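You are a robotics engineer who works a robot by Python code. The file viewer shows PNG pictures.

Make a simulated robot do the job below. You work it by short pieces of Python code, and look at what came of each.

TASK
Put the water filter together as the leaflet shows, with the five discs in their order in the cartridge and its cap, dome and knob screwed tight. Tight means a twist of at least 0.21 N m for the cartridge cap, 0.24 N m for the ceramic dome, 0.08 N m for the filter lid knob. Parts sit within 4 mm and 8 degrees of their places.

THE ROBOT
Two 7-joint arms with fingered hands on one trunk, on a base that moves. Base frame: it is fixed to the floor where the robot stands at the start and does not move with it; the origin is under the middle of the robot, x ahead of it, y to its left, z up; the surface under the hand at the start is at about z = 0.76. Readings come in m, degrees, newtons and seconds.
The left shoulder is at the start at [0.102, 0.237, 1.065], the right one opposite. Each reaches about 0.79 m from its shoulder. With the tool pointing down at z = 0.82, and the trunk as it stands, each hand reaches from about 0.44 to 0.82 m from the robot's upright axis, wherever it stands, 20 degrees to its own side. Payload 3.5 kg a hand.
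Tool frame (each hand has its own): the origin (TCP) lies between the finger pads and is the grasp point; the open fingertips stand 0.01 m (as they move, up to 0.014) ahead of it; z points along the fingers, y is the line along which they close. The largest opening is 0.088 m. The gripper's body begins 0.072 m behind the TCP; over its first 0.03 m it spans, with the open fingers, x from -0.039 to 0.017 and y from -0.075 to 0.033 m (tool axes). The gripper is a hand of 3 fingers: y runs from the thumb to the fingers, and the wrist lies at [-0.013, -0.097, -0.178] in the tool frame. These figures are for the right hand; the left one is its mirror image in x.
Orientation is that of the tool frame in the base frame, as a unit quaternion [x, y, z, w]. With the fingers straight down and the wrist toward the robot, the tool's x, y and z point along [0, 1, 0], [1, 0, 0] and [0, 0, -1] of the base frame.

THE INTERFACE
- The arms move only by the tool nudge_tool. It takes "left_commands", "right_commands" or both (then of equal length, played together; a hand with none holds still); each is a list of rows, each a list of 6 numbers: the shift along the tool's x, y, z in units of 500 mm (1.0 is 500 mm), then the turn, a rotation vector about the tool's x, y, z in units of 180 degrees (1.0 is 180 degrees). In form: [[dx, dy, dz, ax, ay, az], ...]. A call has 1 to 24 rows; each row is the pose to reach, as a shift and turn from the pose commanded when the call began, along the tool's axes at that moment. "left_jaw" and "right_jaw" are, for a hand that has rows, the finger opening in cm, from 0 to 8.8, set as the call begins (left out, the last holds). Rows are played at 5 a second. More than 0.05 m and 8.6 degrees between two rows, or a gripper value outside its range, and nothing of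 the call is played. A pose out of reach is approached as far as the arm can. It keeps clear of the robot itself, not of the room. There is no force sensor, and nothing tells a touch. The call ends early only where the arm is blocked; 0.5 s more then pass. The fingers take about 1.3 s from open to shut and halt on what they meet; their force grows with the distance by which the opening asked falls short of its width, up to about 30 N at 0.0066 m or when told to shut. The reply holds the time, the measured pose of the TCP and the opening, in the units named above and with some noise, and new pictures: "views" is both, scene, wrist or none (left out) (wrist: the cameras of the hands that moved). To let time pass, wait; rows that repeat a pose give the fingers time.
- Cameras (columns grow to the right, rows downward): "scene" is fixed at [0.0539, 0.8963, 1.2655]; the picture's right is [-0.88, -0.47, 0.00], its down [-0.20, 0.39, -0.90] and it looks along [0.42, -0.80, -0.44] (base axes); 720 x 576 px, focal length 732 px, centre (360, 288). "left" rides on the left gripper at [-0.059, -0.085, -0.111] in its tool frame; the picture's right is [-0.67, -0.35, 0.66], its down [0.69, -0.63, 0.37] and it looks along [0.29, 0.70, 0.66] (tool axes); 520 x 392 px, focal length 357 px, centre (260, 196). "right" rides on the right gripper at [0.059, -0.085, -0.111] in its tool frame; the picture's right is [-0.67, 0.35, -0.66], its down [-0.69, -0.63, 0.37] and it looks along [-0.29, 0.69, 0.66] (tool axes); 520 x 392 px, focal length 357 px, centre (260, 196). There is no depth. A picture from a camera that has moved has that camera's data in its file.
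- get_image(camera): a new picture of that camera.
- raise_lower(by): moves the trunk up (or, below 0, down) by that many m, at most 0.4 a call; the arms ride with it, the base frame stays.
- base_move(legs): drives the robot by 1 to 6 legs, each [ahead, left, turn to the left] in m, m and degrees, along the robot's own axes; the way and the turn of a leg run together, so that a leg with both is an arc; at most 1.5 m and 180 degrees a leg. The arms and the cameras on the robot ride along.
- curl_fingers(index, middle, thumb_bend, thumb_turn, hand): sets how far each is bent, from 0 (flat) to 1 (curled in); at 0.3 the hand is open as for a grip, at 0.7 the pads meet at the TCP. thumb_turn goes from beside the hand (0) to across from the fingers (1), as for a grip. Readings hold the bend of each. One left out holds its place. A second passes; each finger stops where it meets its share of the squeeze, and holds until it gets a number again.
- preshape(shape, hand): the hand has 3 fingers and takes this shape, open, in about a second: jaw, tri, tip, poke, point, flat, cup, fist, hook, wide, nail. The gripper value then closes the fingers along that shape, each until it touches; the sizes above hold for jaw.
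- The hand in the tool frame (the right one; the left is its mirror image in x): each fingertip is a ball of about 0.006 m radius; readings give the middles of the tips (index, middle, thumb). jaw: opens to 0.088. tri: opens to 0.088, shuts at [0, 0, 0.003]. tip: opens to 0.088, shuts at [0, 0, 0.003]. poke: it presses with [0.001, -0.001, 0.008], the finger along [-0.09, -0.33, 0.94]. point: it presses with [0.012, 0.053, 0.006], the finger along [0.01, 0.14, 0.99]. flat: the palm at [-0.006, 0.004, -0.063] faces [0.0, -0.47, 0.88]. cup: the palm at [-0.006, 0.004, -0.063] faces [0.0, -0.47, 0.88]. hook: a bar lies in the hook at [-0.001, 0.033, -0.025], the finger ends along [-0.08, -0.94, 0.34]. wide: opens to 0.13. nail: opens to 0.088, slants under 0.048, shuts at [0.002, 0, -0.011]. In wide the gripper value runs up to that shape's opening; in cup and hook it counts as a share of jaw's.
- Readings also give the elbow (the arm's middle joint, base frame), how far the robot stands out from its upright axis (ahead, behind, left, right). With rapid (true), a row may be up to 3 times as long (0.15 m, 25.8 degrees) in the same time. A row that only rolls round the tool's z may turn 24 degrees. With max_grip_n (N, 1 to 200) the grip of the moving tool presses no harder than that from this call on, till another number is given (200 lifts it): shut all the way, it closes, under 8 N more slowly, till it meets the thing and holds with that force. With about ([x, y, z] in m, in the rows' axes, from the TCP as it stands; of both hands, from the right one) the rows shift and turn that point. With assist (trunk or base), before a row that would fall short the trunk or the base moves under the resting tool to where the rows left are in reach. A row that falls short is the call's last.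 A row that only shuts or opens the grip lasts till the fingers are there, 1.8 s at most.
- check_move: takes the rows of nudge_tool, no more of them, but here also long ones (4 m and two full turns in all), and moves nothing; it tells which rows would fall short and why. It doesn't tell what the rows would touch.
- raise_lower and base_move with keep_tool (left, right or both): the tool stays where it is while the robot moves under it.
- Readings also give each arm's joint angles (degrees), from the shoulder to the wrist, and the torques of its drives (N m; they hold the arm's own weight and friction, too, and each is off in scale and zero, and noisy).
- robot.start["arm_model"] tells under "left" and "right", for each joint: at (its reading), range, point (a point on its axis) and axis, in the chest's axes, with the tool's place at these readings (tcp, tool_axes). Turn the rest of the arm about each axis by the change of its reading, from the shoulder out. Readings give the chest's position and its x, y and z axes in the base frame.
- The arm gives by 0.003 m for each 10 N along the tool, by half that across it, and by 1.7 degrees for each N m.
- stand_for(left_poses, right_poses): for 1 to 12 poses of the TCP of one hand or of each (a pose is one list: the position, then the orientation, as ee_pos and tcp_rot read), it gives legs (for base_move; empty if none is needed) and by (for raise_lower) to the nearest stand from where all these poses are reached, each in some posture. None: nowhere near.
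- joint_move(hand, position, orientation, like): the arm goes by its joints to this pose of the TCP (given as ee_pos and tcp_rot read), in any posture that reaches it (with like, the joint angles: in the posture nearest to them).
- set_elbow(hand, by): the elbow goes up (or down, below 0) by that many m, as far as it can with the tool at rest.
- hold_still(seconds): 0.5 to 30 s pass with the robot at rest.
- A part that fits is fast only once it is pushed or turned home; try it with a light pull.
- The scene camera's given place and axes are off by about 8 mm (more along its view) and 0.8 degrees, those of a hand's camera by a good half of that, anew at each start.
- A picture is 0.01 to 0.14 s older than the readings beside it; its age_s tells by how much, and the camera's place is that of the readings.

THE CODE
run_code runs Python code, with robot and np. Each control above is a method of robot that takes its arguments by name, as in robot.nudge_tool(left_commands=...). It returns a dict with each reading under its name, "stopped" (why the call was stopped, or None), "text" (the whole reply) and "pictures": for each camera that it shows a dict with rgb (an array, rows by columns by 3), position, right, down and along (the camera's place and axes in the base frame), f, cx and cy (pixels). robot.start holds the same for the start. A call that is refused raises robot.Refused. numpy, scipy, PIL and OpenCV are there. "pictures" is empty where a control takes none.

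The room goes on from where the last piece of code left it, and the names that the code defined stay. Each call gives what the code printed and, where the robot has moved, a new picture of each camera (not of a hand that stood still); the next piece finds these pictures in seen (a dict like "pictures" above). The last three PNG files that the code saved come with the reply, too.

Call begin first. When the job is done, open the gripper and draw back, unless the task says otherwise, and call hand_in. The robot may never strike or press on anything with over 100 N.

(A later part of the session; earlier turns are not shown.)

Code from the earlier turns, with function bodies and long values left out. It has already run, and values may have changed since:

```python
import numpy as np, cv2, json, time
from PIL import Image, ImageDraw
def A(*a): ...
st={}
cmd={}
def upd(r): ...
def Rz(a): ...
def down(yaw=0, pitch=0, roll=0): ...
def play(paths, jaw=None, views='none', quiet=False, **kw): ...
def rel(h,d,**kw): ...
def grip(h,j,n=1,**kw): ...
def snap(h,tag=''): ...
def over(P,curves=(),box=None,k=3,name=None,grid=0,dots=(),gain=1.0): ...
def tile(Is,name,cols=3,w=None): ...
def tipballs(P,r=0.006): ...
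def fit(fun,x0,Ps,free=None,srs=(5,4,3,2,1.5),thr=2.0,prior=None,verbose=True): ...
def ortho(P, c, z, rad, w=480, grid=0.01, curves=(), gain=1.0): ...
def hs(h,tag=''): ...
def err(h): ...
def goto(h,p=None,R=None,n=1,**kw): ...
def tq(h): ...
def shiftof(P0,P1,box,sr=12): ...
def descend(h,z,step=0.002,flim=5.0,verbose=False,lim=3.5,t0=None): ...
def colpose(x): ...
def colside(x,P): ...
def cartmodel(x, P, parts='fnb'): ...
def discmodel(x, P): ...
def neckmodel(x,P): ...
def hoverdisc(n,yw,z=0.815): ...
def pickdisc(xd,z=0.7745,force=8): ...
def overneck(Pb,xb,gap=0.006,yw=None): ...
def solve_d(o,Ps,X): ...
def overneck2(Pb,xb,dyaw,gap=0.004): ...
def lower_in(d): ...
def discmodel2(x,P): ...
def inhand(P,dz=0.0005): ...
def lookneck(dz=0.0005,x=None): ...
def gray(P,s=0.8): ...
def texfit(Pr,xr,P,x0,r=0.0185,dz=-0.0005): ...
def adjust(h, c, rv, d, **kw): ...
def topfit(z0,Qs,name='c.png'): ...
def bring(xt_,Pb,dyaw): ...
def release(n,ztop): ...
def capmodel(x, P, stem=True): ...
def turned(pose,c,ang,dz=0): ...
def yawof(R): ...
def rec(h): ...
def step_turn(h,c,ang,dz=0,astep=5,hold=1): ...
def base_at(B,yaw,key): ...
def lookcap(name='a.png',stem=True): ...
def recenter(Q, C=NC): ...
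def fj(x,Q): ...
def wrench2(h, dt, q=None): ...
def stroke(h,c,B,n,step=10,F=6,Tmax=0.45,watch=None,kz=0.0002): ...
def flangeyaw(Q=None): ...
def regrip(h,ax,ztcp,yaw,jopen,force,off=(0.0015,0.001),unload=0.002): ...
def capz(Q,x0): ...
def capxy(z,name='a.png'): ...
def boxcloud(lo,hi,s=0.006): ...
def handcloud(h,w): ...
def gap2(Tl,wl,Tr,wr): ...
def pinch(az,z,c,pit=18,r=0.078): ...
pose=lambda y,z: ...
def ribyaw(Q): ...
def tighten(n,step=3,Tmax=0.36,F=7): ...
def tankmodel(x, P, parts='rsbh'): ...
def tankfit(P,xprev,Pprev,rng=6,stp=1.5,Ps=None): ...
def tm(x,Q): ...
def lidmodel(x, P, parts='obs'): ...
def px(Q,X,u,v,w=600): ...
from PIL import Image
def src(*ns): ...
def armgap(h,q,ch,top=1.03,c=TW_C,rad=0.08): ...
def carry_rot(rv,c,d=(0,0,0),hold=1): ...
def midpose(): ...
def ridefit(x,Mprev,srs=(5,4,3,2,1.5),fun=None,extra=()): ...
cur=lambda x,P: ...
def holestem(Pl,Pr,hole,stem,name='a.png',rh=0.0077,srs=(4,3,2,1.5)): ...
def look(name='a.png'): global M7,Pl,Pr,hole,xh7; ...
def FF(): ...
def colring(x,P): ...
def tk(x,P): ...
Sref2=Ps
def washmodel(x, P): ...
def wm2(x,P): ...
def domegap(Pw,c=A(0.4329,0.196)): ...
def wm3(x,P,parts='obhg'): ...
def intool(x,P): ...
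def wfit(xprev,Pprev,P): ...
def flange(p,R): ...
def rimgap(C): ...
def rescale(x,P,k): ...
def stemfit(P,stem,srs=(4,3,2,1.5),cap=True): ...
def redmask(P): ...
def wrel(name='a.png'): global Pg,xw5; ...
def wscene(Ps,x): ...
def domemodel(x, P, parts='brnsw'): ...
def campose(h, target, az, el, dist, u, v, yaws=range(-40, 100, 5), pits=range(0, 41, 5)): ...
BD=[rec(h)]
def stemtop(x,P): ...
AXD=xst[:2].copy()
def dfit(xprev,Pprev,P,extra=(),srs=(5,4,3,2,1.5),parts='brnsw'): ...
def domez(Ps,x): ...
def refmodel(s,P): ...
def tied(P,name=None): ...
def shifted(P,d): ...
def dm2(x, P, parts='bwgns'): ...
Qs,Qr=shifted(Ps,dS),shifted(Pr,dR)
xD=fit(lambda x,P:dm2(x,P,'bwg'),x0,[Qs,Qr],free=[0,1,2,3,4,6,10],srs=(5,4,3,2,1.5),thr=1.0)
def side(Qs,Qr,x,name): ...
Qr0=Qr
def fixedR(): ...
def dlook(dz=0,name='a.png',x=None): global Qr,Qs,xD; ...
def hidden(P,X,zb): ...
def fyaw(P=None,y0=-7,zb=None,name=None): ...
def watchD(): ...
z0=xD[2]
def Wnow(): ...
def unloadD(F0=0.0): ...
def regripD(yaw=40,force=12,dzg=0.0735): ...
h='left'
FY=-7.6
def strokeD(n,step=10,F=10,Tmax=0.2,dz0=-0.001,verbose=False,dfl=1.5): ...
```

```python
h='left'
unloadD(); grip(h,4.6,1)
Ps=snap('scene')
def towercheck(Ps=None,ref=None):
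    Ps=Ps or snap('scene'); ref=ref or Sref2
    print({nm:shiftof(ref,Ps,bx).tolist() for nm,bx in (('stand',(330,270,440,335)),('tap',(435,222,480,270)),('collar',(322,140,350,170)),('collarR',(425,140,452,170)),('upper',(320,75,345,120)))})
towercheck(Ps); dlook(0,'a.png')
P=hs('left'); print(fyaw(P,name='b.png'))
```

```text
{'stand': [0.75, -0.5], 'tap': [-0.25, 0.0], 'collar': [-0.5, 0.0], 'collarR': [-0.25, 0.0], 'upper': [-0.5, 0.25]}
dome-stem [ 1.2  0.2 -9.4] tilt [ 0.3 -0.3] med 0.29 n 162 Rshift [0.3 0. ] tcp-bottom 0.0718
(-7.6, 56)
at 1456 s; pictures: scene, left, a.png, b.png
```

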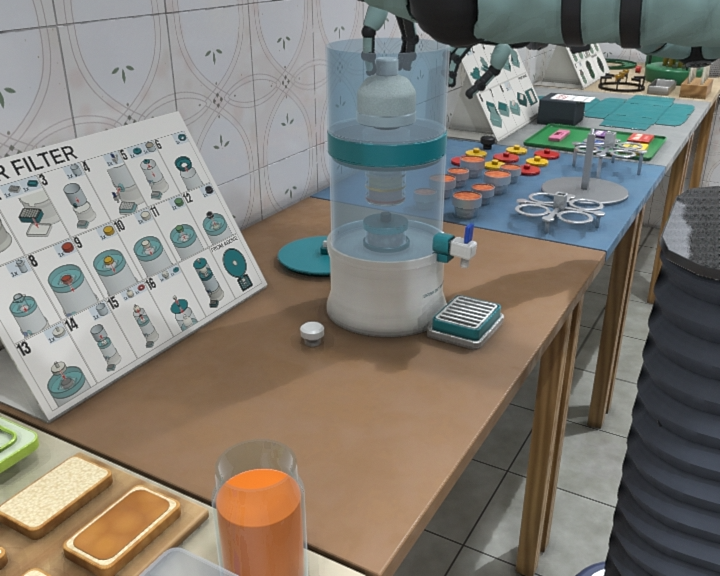

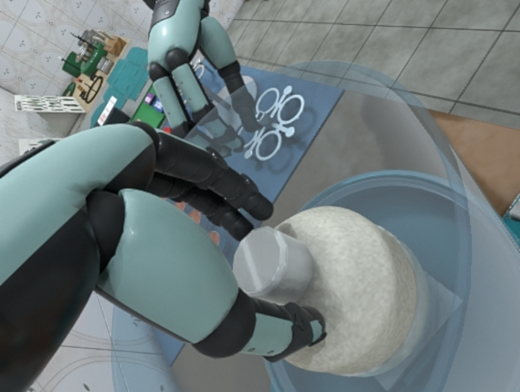

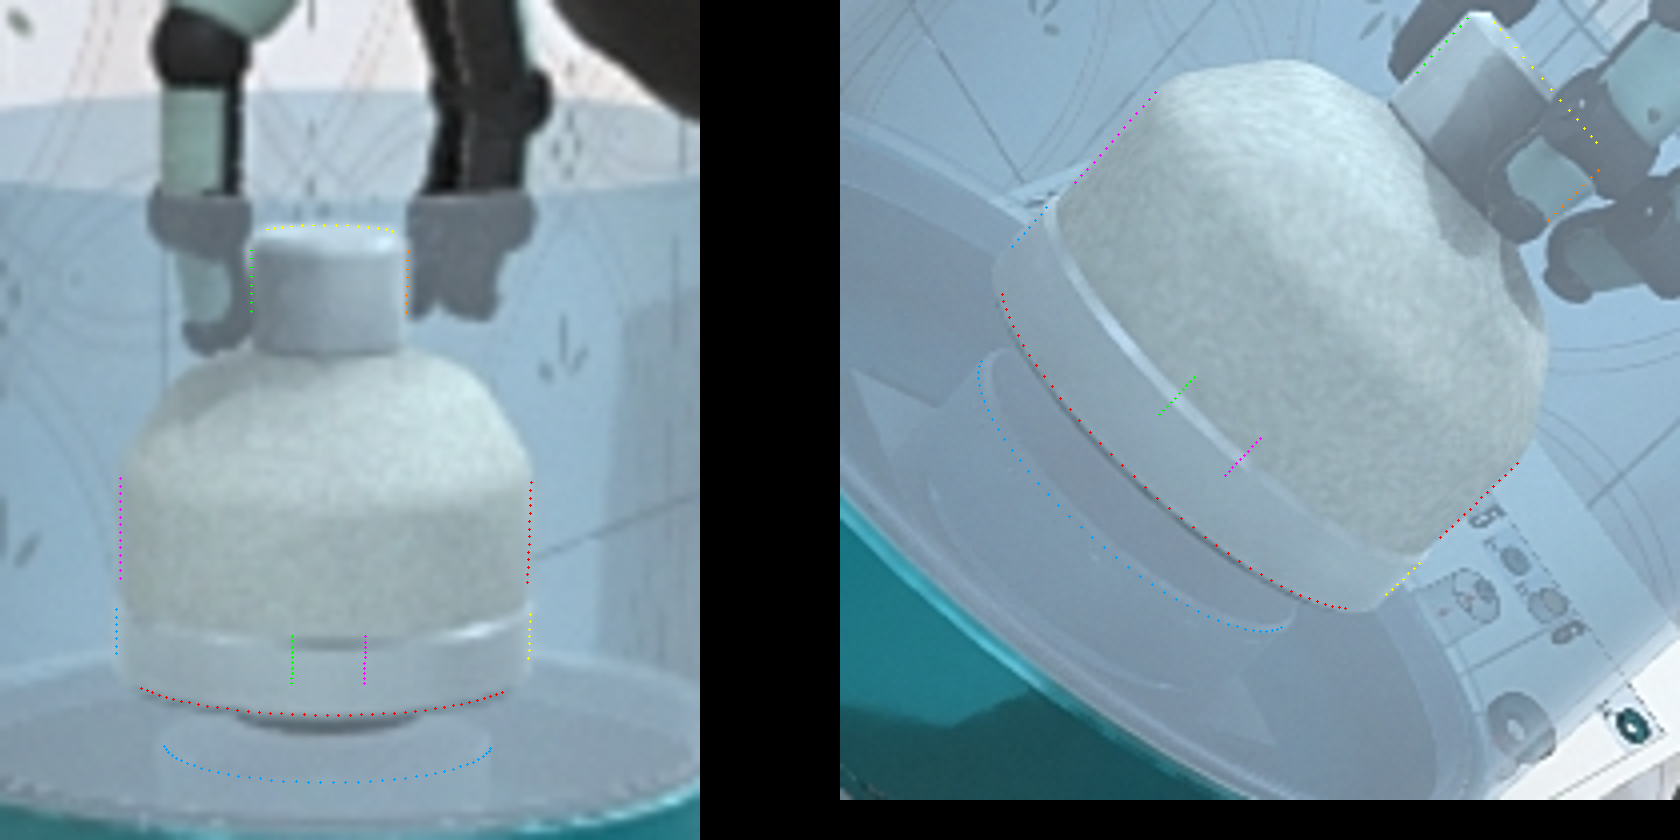

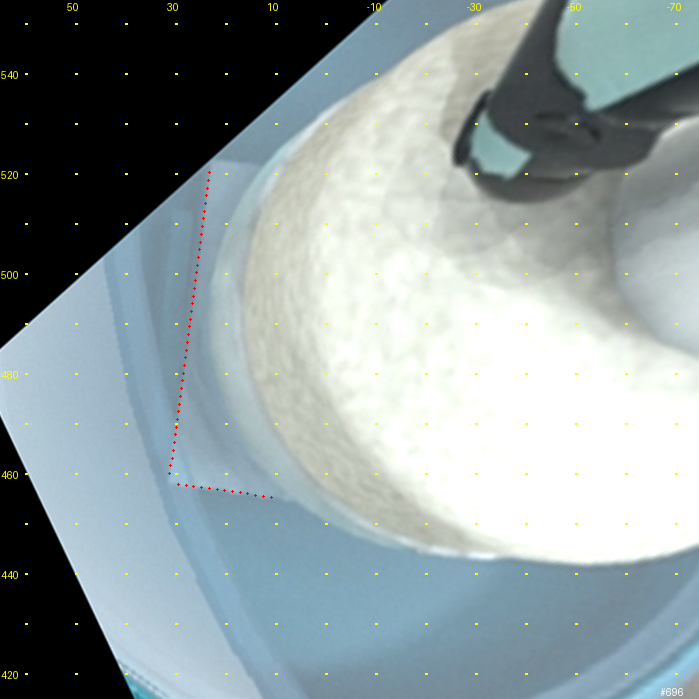

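```python
h='left'
AXD=A(0.4853,-0.0047)
def turn_d(ang,d,hold=1,astep=5):
    n=int(np.ceil(abs(ang)/astep-1e-6)) or 1; P=[]
    for i in range(1,n+1):
        p,R=turned(cmd[h],AXD,ang*i/n); P.append((p+A(d)*i/n,R))
    return play({h:P+[P[-1]]*hold},quiet=True)
def give(W,F,k=0.0002):
    f=W[:2]; n=np.hypot(*f); dxy=f/n*min(0.0005,(n-1.3)*0.0002) if n>1.3 else np.zeros(2)
    return A(*dxy,float(np.clip((W[2]-F)*k,-0.001,0.001)))
def strokeD(n,step=10,F=10,Tmax=0.21,dz0=-0.001,verbose=False,dfl=1.5):
    out=[]; d=A(0,0,dz0)
    for i in range(n):
        r=turn_d(-step,d); r_=rec(h); dt=r_['tq']-base_at(BD,r_['yaw'],'tq'); W=wrench2(h,dt); r_['W']=W; r_['dt7']=dt[6]; r_['fl']=fyaw(y0=FY)[0]; out.append(r_)
        stop=r['stopped'] or W[5]>Tmax or np.hypot(W[0],W[1])>7 or abs(r_['fl']-FY)>dfl
        if verbose or stop: print('%6.1f'%r_['yaw'],'z %.4f'%r_['z'],'ez %.1f'%r_['e'][2],'F',W[:3].round(1),'Tz %.2f'%W[5],'dt7 %.2f'%dt[6],'az %.2f'%r_['a'][2],'w',r_['w'],'fl',r_['fl'])
        d=give(W,F)
        if stop: print('STOP'); break
    print('yaw %.0f'%out[-1]['yaw'],'Tz',np.round([o['W'][5] for o in out],2),'Fz',np.round([o['W'][2] for o in out]),'Fxy max %.1f'%max(np.hypot(*o['W'][:2]) for o in out),'fl',out[-1]['fl'])
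    dlook(0,None); strokeD.stop=stop
    return out
for k in range(3):
    regripD(force=13); rel(h,(0,0,-0.002),quiet=True)
    o=strokeD(15,F=9)
    if strokeD.stop: break
side(Qs,Qr,xD,'a.png'); towercheck()
```

```text
regrip w 0.0241 e [1.1 0.6 0.5] W [-0.77 -0.07 -0.87  0.04 -0.05 -0.04]
yaw -110 Tz [ 0.1   0.03  0.06 -0.08  0.05  0.07  0.13  0.11  0.11  0.1   0.05  0.03  0.03  0.04  0.04] Fz [ 3.  6.  7. 10.  7. 11.  9. 10.  7.  9. 10.  7. 10.  6.  7.] Fxy max 2.9 fl -8.1
dome-stem [ 1.5  1.1 -9.8] tilt [ 0.4 -1.3] med 0.23 n 158 Rshift [-0.1 -0.8] tcp-bottom 0.0699
regrip w 0.0241 e [ 1.6 -0.9 -1.3] W [-0.44 -0.36 -0.15  0.1  -0.07  0.03]
yaw -110 Tz [ 0.05  0.09  0.04  0.11  0.14  0.07  0.14  0.16  0.11  0.05  0.07  0.08  0.06  0.04 -0.01] Fz [ 5.  8.  8.  8.  9.  8.  9. 10.  7.  7. 10.  7.  7.  9. 10.] Fxy max 4.3 fl -8.0
dome-stem [  1.4   1.3 -10.7] tilt [ 0.5 -1.2] med 0.28 n 160 Rshift [-0.3 -0.9] tcp-bottom 0.0703
regrip w 0.0229 e [ 0.2 -1.1  0.5] W [ 0.38 -0.84 -0.14  0.09 -0.09 -0.05]
 -30.0 z 1.1120 ez 2.5 F [-1.   0.1  7.6] Tz 0.17 dt7 -0.14 az 0.10 w 0.023 fl -9.9
STOP
yaw -30 Tz [0.02 0.09 0.13 0.08 0.14 0.19 0.17] Fz [ 4.  8.  7.  8.  8. 11.  8.] Fxy max 4.0 fl -9.9
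dome-stem [ -0.5  -0.3 -12. ] tilt [-1.6  1. ] med 0.23 n 161 Rshift [ 0.  -0.4] tcp-bottom 0.0725
{'stand': [1.25, -0.25], 'tap': [0.0, 0.25], 'collar': [-0.5, 0.25], 'collarR': [0.0, 0.0], 'upper': [-0.5, 0.25]}
at 1514 s; pictures: scene, left, a.png
```

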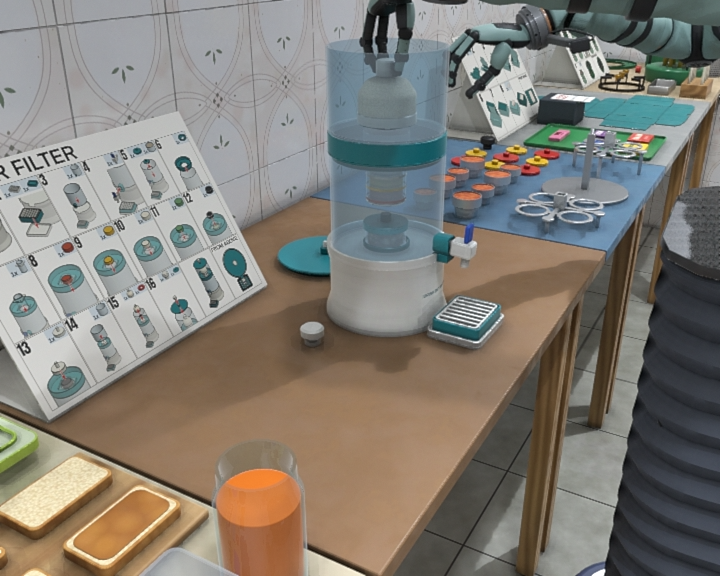

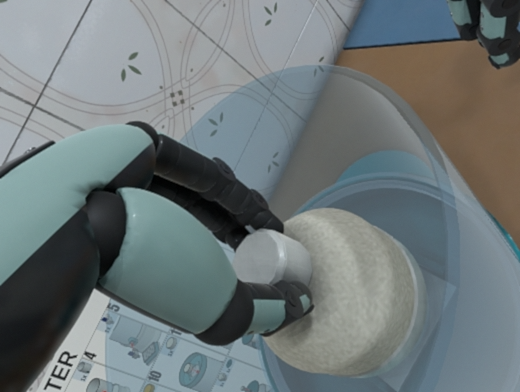

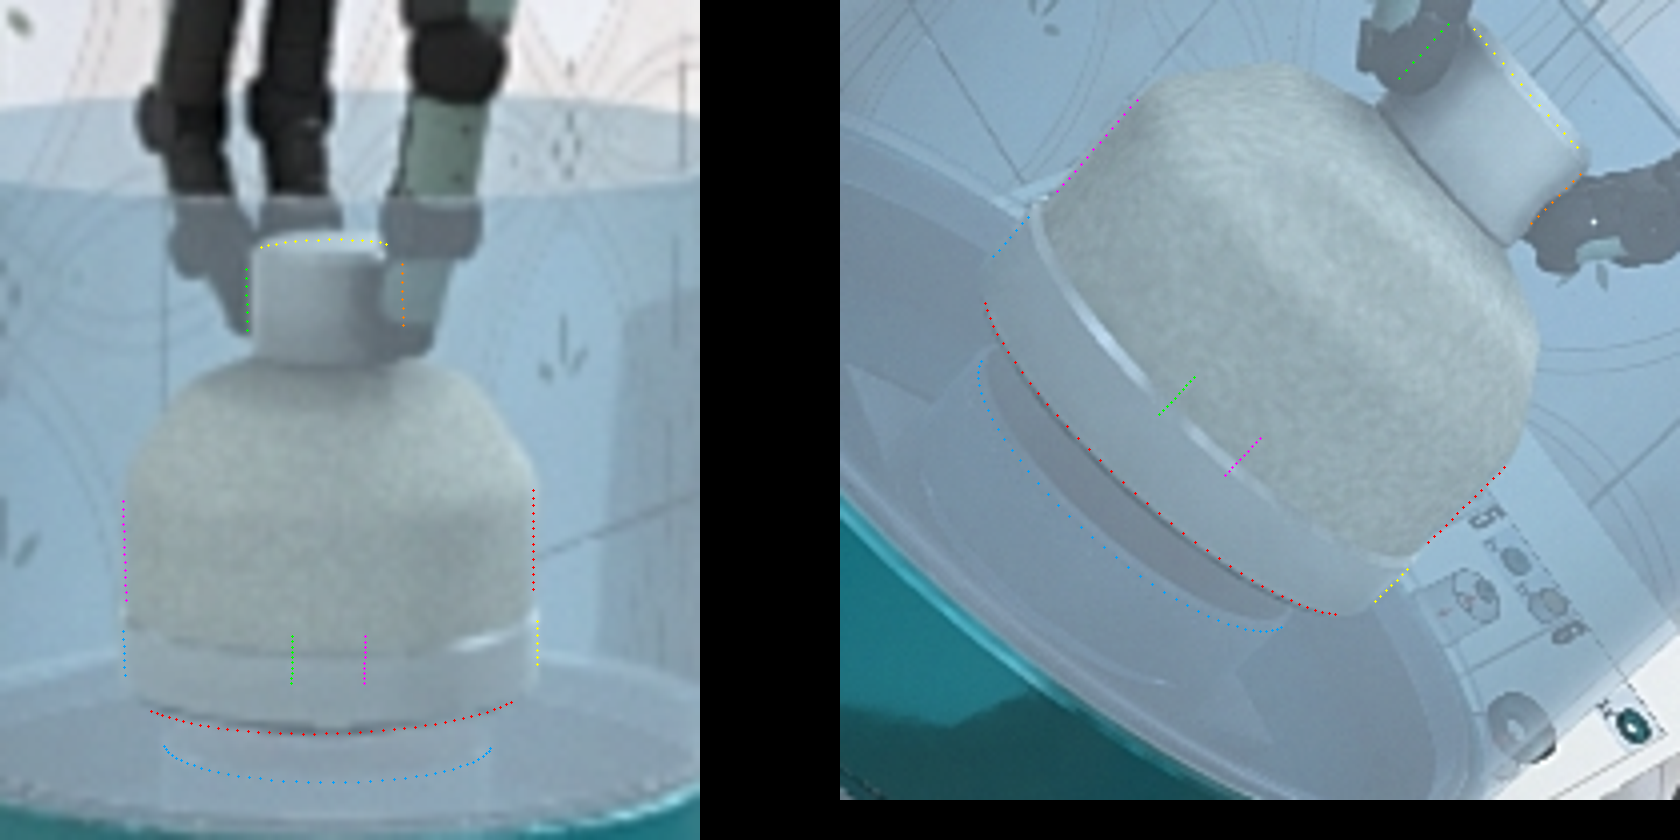

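```python
h='left'
unloadD(); grip(h,5.0,1); dlook(0,None); zb=xD[2]
P=hs('left'); FY=fyaw(P,y0=-9)[0]; print('flange',FY)
cD=xD[:2]+colpose(xD)[1].apply([0,0,0.028])[:2]; print(cD)
AXD=(cD+AXD)/2
R=down(25); p=A(*AXD,zb+0.075)+R.apply([-0.0015,0,0])
step_turn(h,AXD,25-yawof(cmd[h][1]),0,astep=8,hold=0); goto(h,p,R); grip(h,8.8,2)
goto(h,A(p[0],p[1],zb+0.055),R,step=0.01)
P=hs('left'); dlook(0,'a.png'); print(st['left_fingertips'],rimgap(flange(A(p[0],p[1],zb+0.028),R)))
over(P,tipballs(P)+dm2(xD,P),(150,120,480,392),3,name='b.png')
```

```text
dome-stem [ -0.5  -0.2 -12. ] tilt [-1.5  1. ] med 0.24 n 160 Rshift [-0.2 -0.5] tcp-bottom 0.0730
flange -9.6
[ 0.4848 -0.0042]
dome-stem [ -0.7   0.1 -12. ] tilt [-1.8  1. ] med 0.24 n 164 Rshift [-0.1 -0.7] tcp-bottom 0.0566
[[-0.0049, 0.0461, 0.0035], [0.0104, 0.0492, 0.0035], [0.0, -0.0502, 0.0017]] 0.020752599907006158
at 1526 s; pictures: scene, left, a.png, b.png
```

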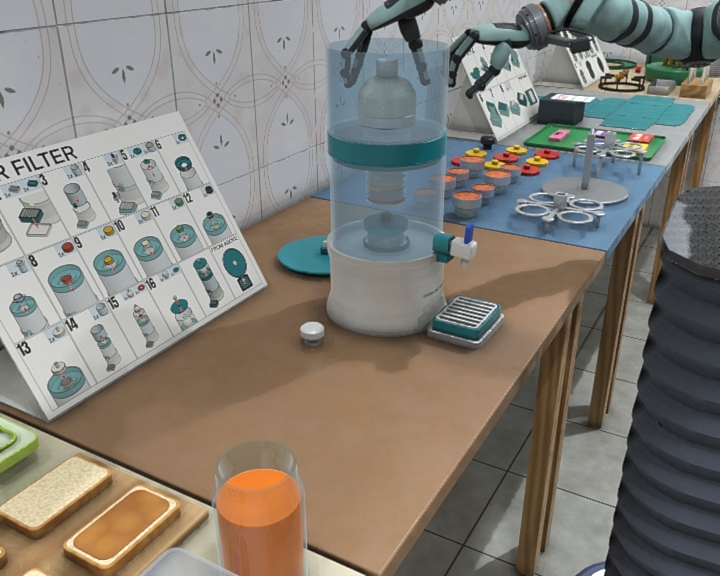

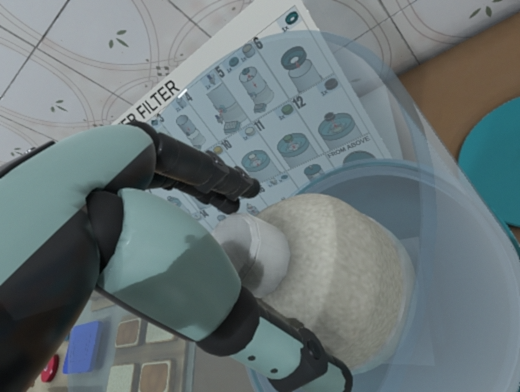

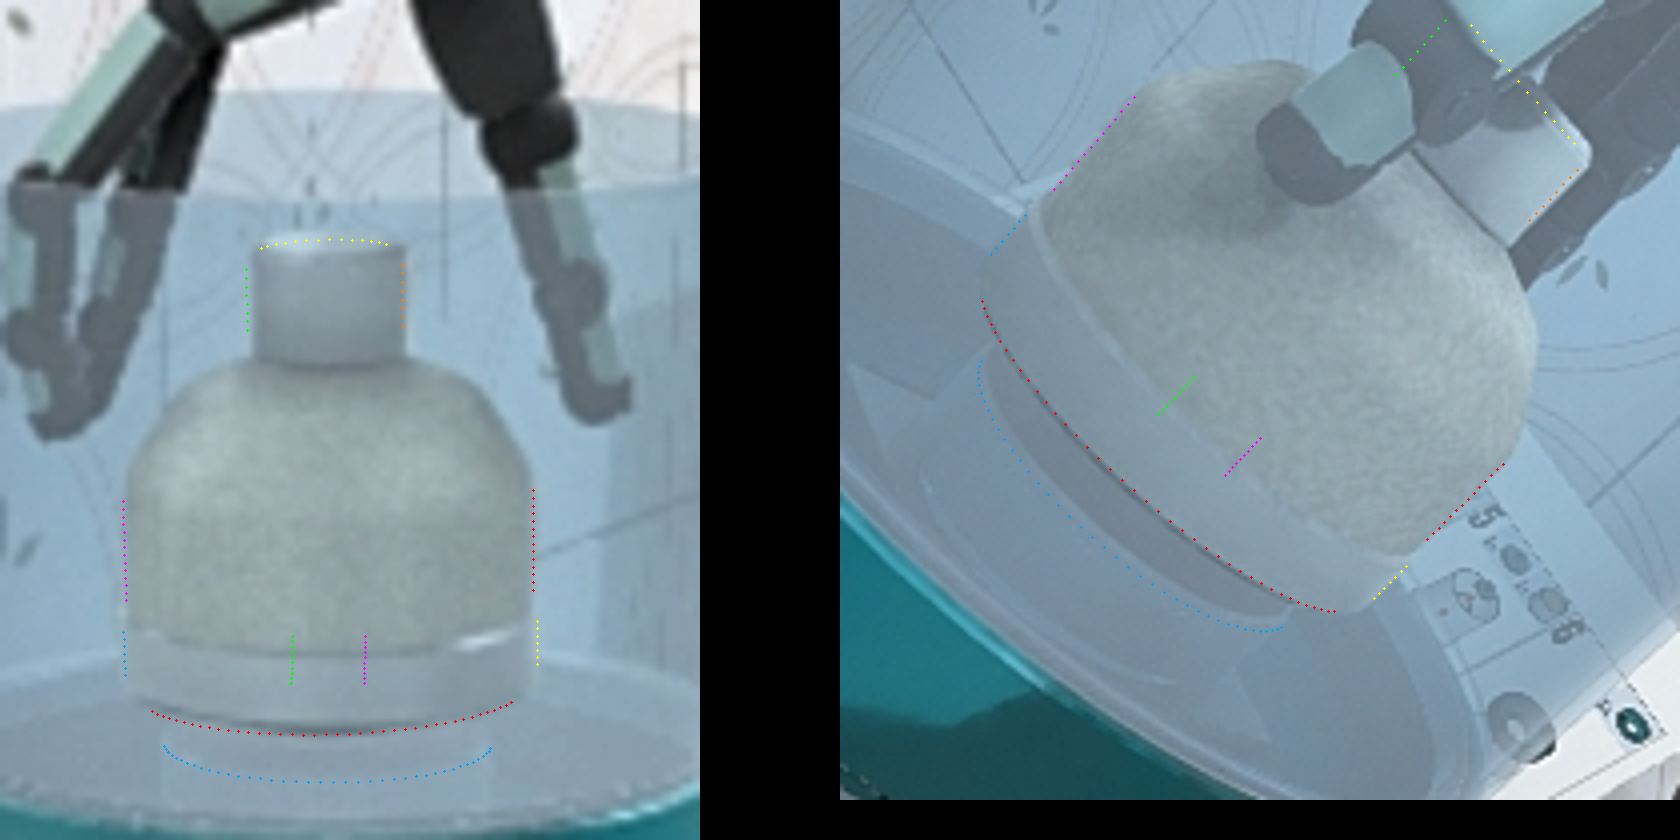

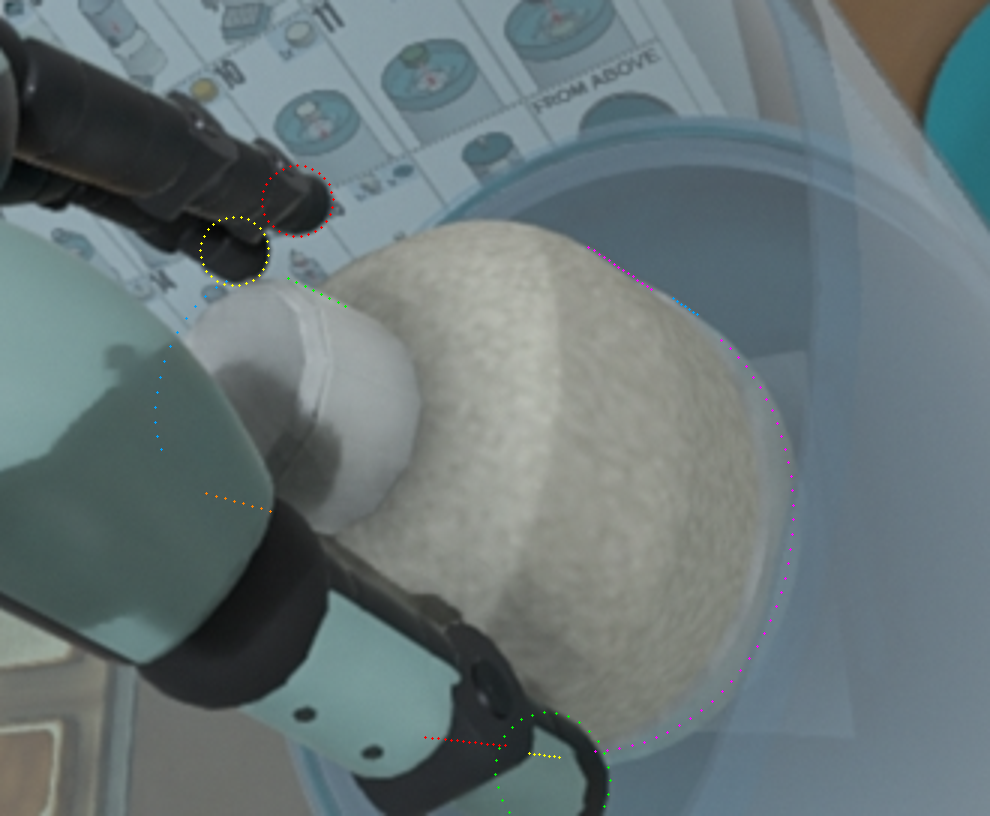

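```python
h='left'
descend(h,zb+0.030,step=0.004,flim=3.5)
goto(h,A(p[0],p[1],zb+0.030),R)
turn_d(3,(0,0,0)); turn_d(-3,(0,0,0))
tb=np.mean([ (upd(robot.hold_still(seconds=0.5)),tq(h))[1] for i in range(4)],0); off0=tb-base_at(BD,25,'tq'); print(off0.round(2))
P=hs('left'); print(fyaw(P,y0=FY,name='b.png'))
def fyawR(Q=None,y0=-9,name=None):
    Q=Q or fixedR(); a=0.0647
    def ed(x):
        out=[]
        for k,sl in((1,slice(22,40)),(2,slice(0,10)),(3,slice(22,40)),(0,slice(0,8))):
            n=Rz(90*k+x[2]).apply([1,0,0]); t=Rz(90*k+x[2]).apply([0,1,0]); out.append((A(x[0],x[1],1.0105)+np.linspace(n*a/2-t*(a/2-.002),n*a/2+t*(a/2-.002),40))[sl])
        return out
    x=fit(lambda x,P:ed(x),A(*AXD,y0),[Q],srs=(3,2,1.5),thr=0.6,verbose=False,prior=[.003,.003,20])
    if name: ortho(Q,AXD,1.0105,0.07,w=700,curves=ed(x),gain=1.5).save(name)
    return round(float(x[2]),1),fit.n
print(fyawR(name='c.png'),fyawR(Qr0,-7)); dlook(0,'a.png')
```

```text
at [ 0.4862 -0.0047  1.0704] e [0.5 1.1 0.9]
[ 0.27  0.35 -0.13 -0.58  0.02 -0.   -0.  ]
(-7.7, 49)
(-8.3, 47) (-7.7, 38)
dome-stem [ -0.5   0.2 -12. ] tilt [-1.7  0.7] med 0.21 n 163 Rshift [-0.1 -0.6] tcp-bottom 0.0294
at 1538 s; pictures: scene, left, b.png, c.png, a.png
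```

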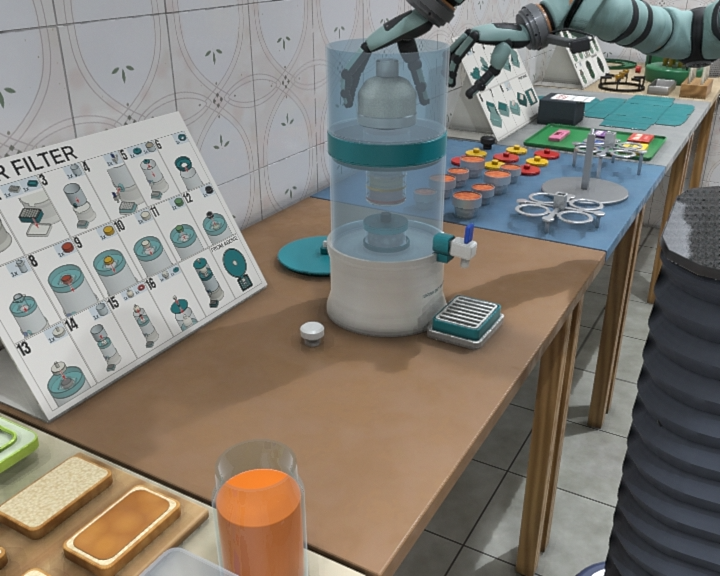

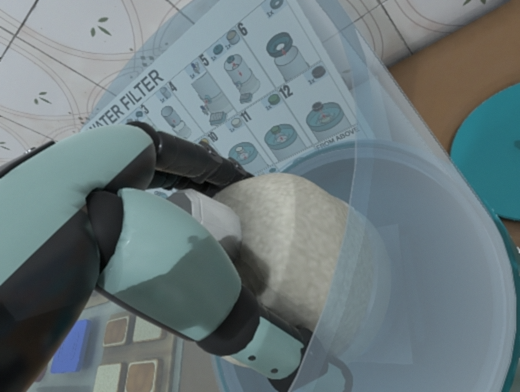

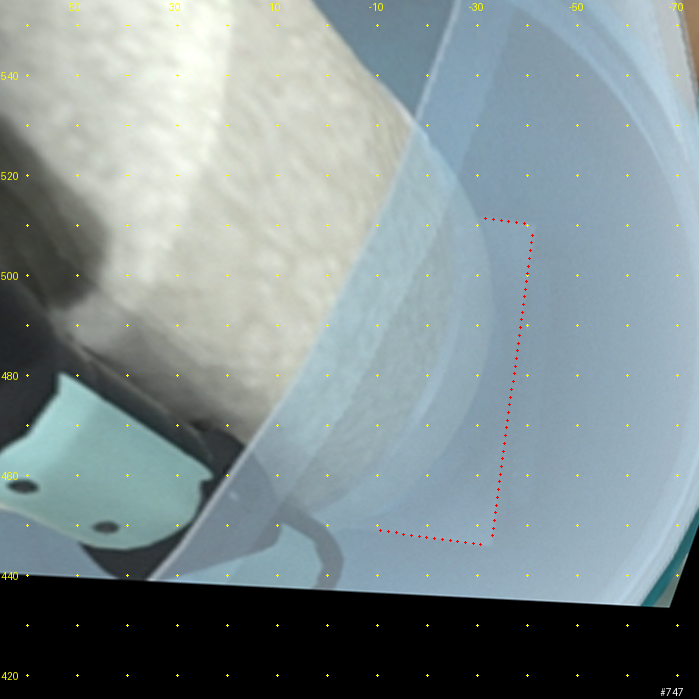

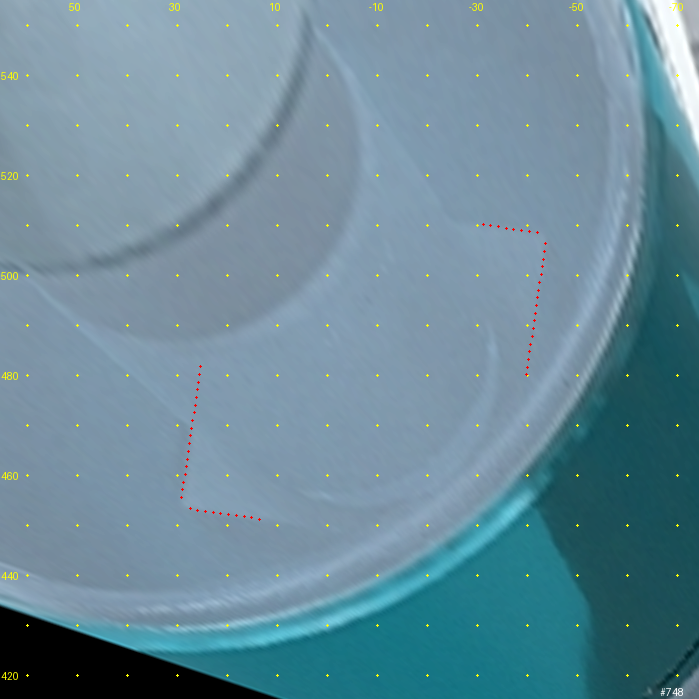

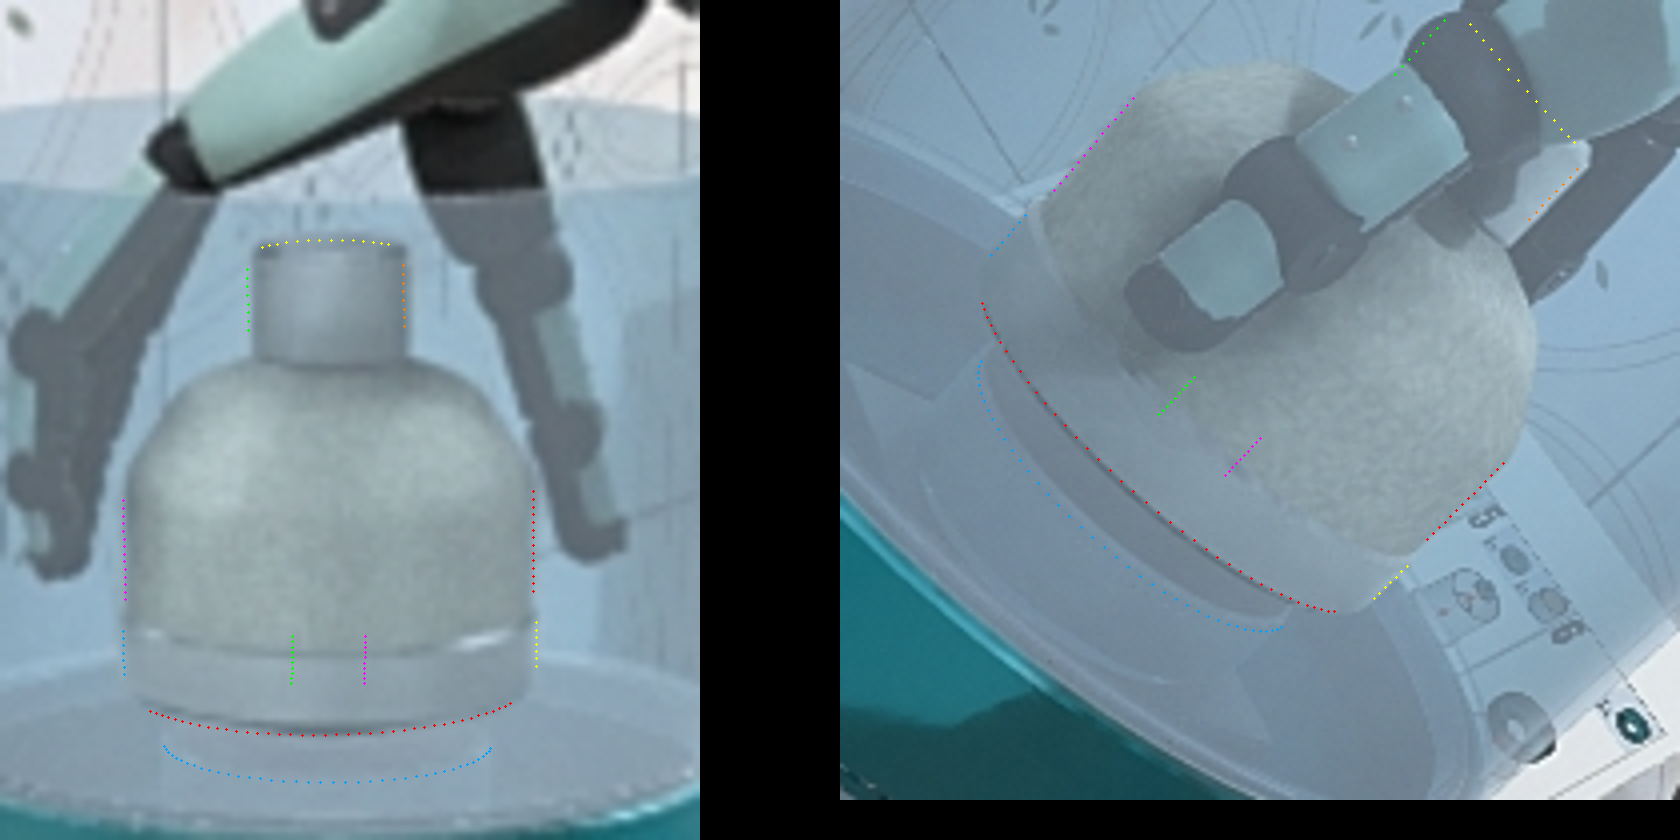

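```python
h='left'
def Wnow(): return wrench2(h,tq(h)-base_at(BD,yawof(cmd[h][1]),'tq')-off0)
def pressto(F,tol=2.5,n=8):
    for i in range(n):
        W=Wnow()
        if abs(W[2]-F)<tol: break
        d=give(W,F); d[2]=np.clip((W[2]-F)*0.00028,-0.002,0.003); rel(h,d,hold=1,quiet=True)
    W=Wnow(); print('pressed',W.round(2),'e',err(h)[0].round(1),'a',err(h)[1].round(2),st['left_fingertips'])
def stepsD(n,step=6,F=20,Tmax=0.33,dfl=1.5,f0=None):
    out=[]; d=np.zeros(3); f0=fyawR(y0=FY)[0] if f0 is None else f0
    for i in range(n):
        r=turn_d(-step,d); r_=rec(h); dt=r_['tq']-base_at(BD,r_['yaw'],'tq')-off0; W=wrench2(h,dt); r_['W']=W; fr=fyawR(y0=out[-1]['fr'] if out else f0)[0]; r_['fr']=fr; out.append(r_)
        print('%6.1f'%r_['yaw'],'z %.4f'%r_['z'],'F',W[:3].round(1),'M',W[3:5].round(2),'Tz %.2f'%W[5],'dt7 %.2f'%dt[6],'a',r_['a'].round(1),'w',r_['w'],'flR',fr,'flL',fyaw(y0=fr)[0])
        d=give(W,F); stepsD.stop=r['stopped'] or abs(W[5])>Tmax or np.hypot(W[0],W[1])>8 or abs(fr-f0)>dfl
        if stepsD.stop: print('STOP'); break
    return out
FY=-8.3
grip(h,0,1,max_grip_n=22); print(st['left_grip_width'],st['left_fingertips'],Wnow().round(2))
pressto(20)
o=stepsD(10); dlook(0,'a.png')
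```

```text
0.0696 [[-0.0048, 0.04, 0.0022], [0.0094, 0.0409, 0.0025], [-0.0002, -0.0429, 0.0013]] [ 0.17 -0.15 -0.26 -0.02  0.04 -0.05]
pressed [-0.69 -2.58 18.99 -0.05  0.12 -0.03] e [0.6 0.5 6.3] a [-0.09 -0.35 -0.19] [[-0.0059, 0.0404, 0.0032], [0.0094, 0.0409, 0.0025], [-0.0002, -0.0427, 0.0031]]
  19.0 z 1.0684 F [-0.9 -0.9 16.9] M [-0.03  0.15] Tz 0.06 dt7 -0.15 a [-0.1 -0.5  0.4] w 0.0688 flR -11.8 flL -7.9
  13.0 z 1.0685 F [-1.5 -2.1 19.9] M [-0.04  0.14] Tz 0.05 dt7 -0.21 a [-0.4 -0.7  0.6] w 0.0684 flR -11.5 flL -7.7
   7.0 z 1.0684 F [-3.1 -1.7 18. ] M [-0.    0.07] Tz 0.19 dt7 -0.28 a [-0.1 -0.5  0.4] w 0.0681 flR -12.0 flL -8.0
   1.0 z 1.0682 F [-1.1 -1.9 22. ] M [0.04 0.12] Tz 0.29 dt7 -0.40 a [-0.2 -0.7  0.5] w 0.0681 flR -11.7 flL -7.2
  -5.0 z 1.0682 F [-0.6 -0.9 18.5] M [0.02 0.09] Tz 0.22 dt7 -0.32 a [-0.2 -0.6  0.5] w 0.0681 flR -13.0 flL -8.2
STOP
dome-stem [ -0.5  -0.2 -12.2] tilt [-1.5  0.9] med 0.24 n 150 Rshift [ 0.1 -0.3] tcp-bottom 0.0289
at 1547 s; pictures: scene, left, a.png
```

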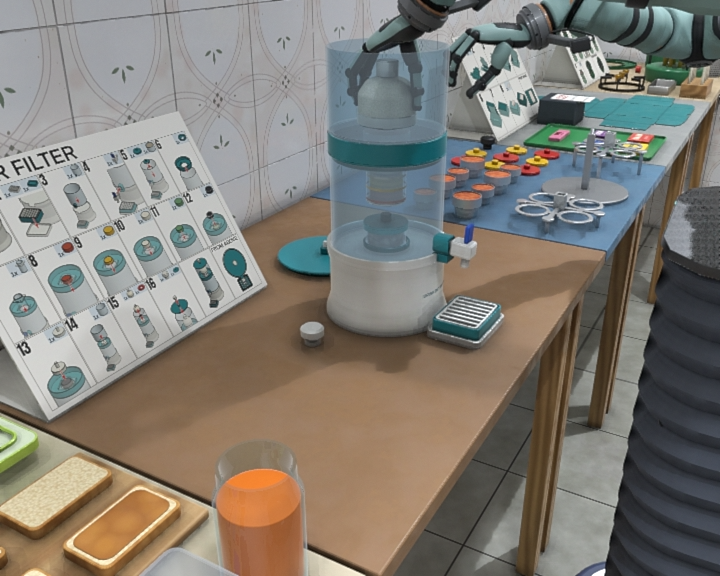

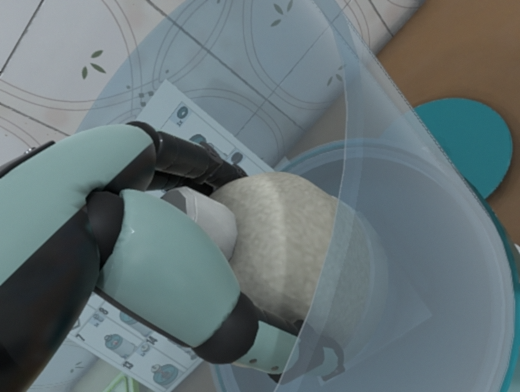

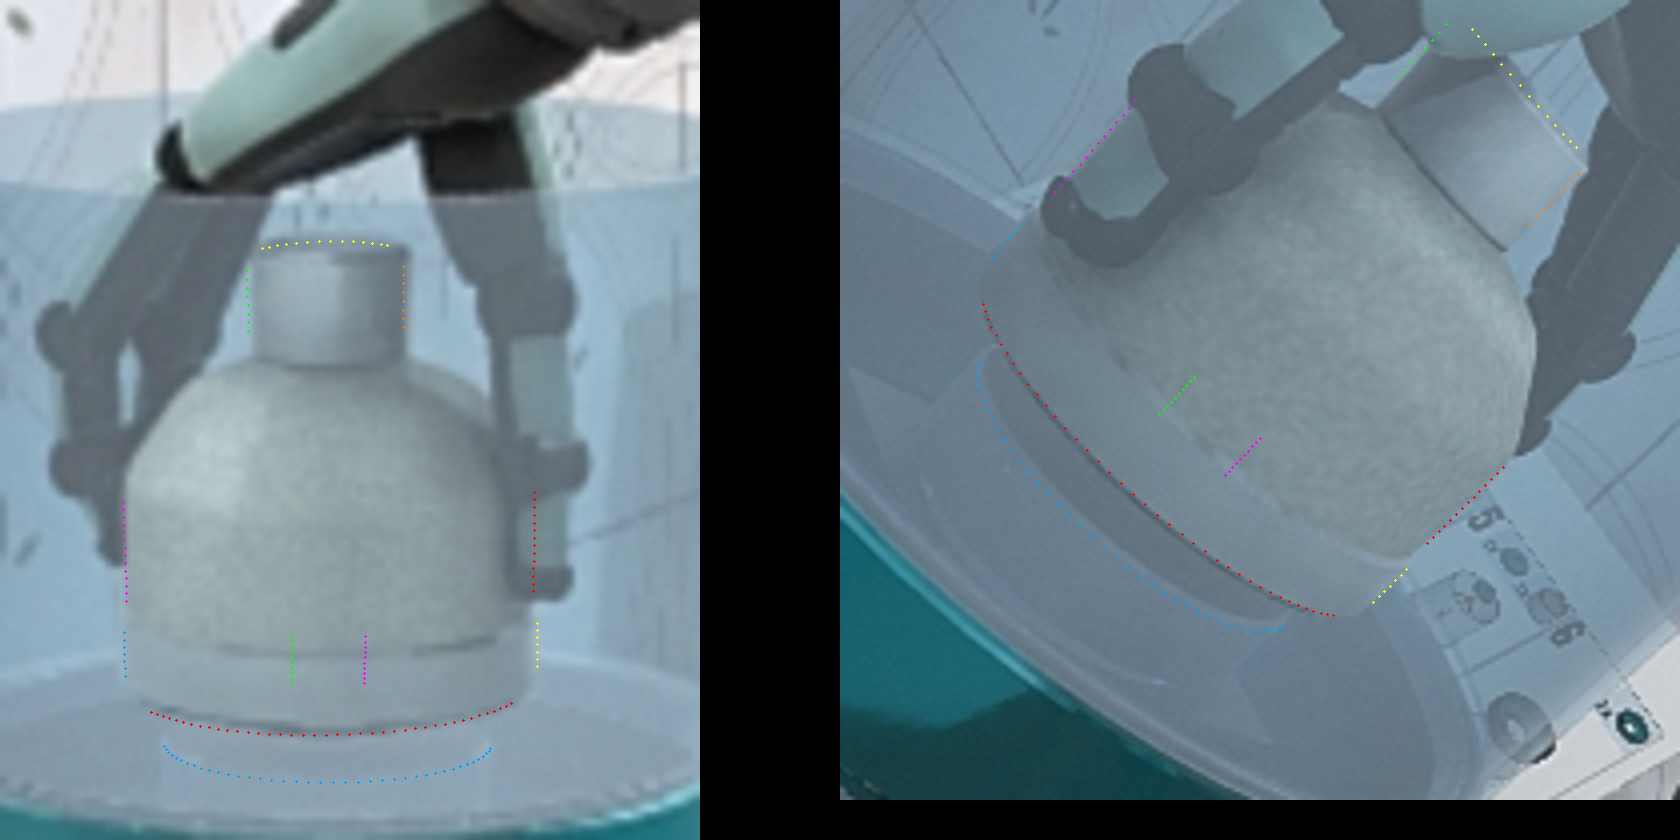

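```python
h='left'
import cv2
def orthoC(Ps_,z=1.0085,rad=0.06,w=720,yaw=None,c=None):
    ims=[np.asarray(ortho(P,AXD,z,rad,w=w,grid=0)).astype(float) for P in Ps_]; g=np.mean(ims,0); g=g[...,0]*0.6+g[...,1]*0.4
    g=cv2.GaussianBlur(g,(0,0),1.5)-cv2.GaussianBlur(g,(0,0),22); I=Image.fromarray(np.clip(128+g*22,0,255).astype(np.uint8)).convert('RGB')
    if yaw is not None:
        d=ImageDraw.Draw(I); c=AXD if c is None else c
        for k in range(4):
            q=A(*c,0)+Rz(yaw+90*k).apply([0.03235,0.03235,0]); u=(AXD[1]+rad-q[1])*w/(2*rad); v=(AXD[0]+rad-q[0])*w/(2*rad); d.ellipse([u-3,v-3,u+3,v+3],fill=(255,0,0))
    return I
L=[hs('left') for i in range(3)]; Rr=[fixedR() for i in range(3)]
print([fyaw(P,y0=-8) for P in L],[fyawR(P,-8) for P in Rr])
tile([orthoC(L,yaw=-7.7),orthoC(Rr,yaw=-7.7),orthoC([Qr0],yaw=-7.7)],'a.png',2); print(Wnow().round(2))
```

```text
[(-8.2, 53), (-8.2, 56), (-8.1, 53)] [(-7.6, 34), (-7.3, 31), (-7.5, 30)]
[-0.56 -0.86 18.54  0.02  0.09  0.22]
at 1547 s; pictures: a.png
```

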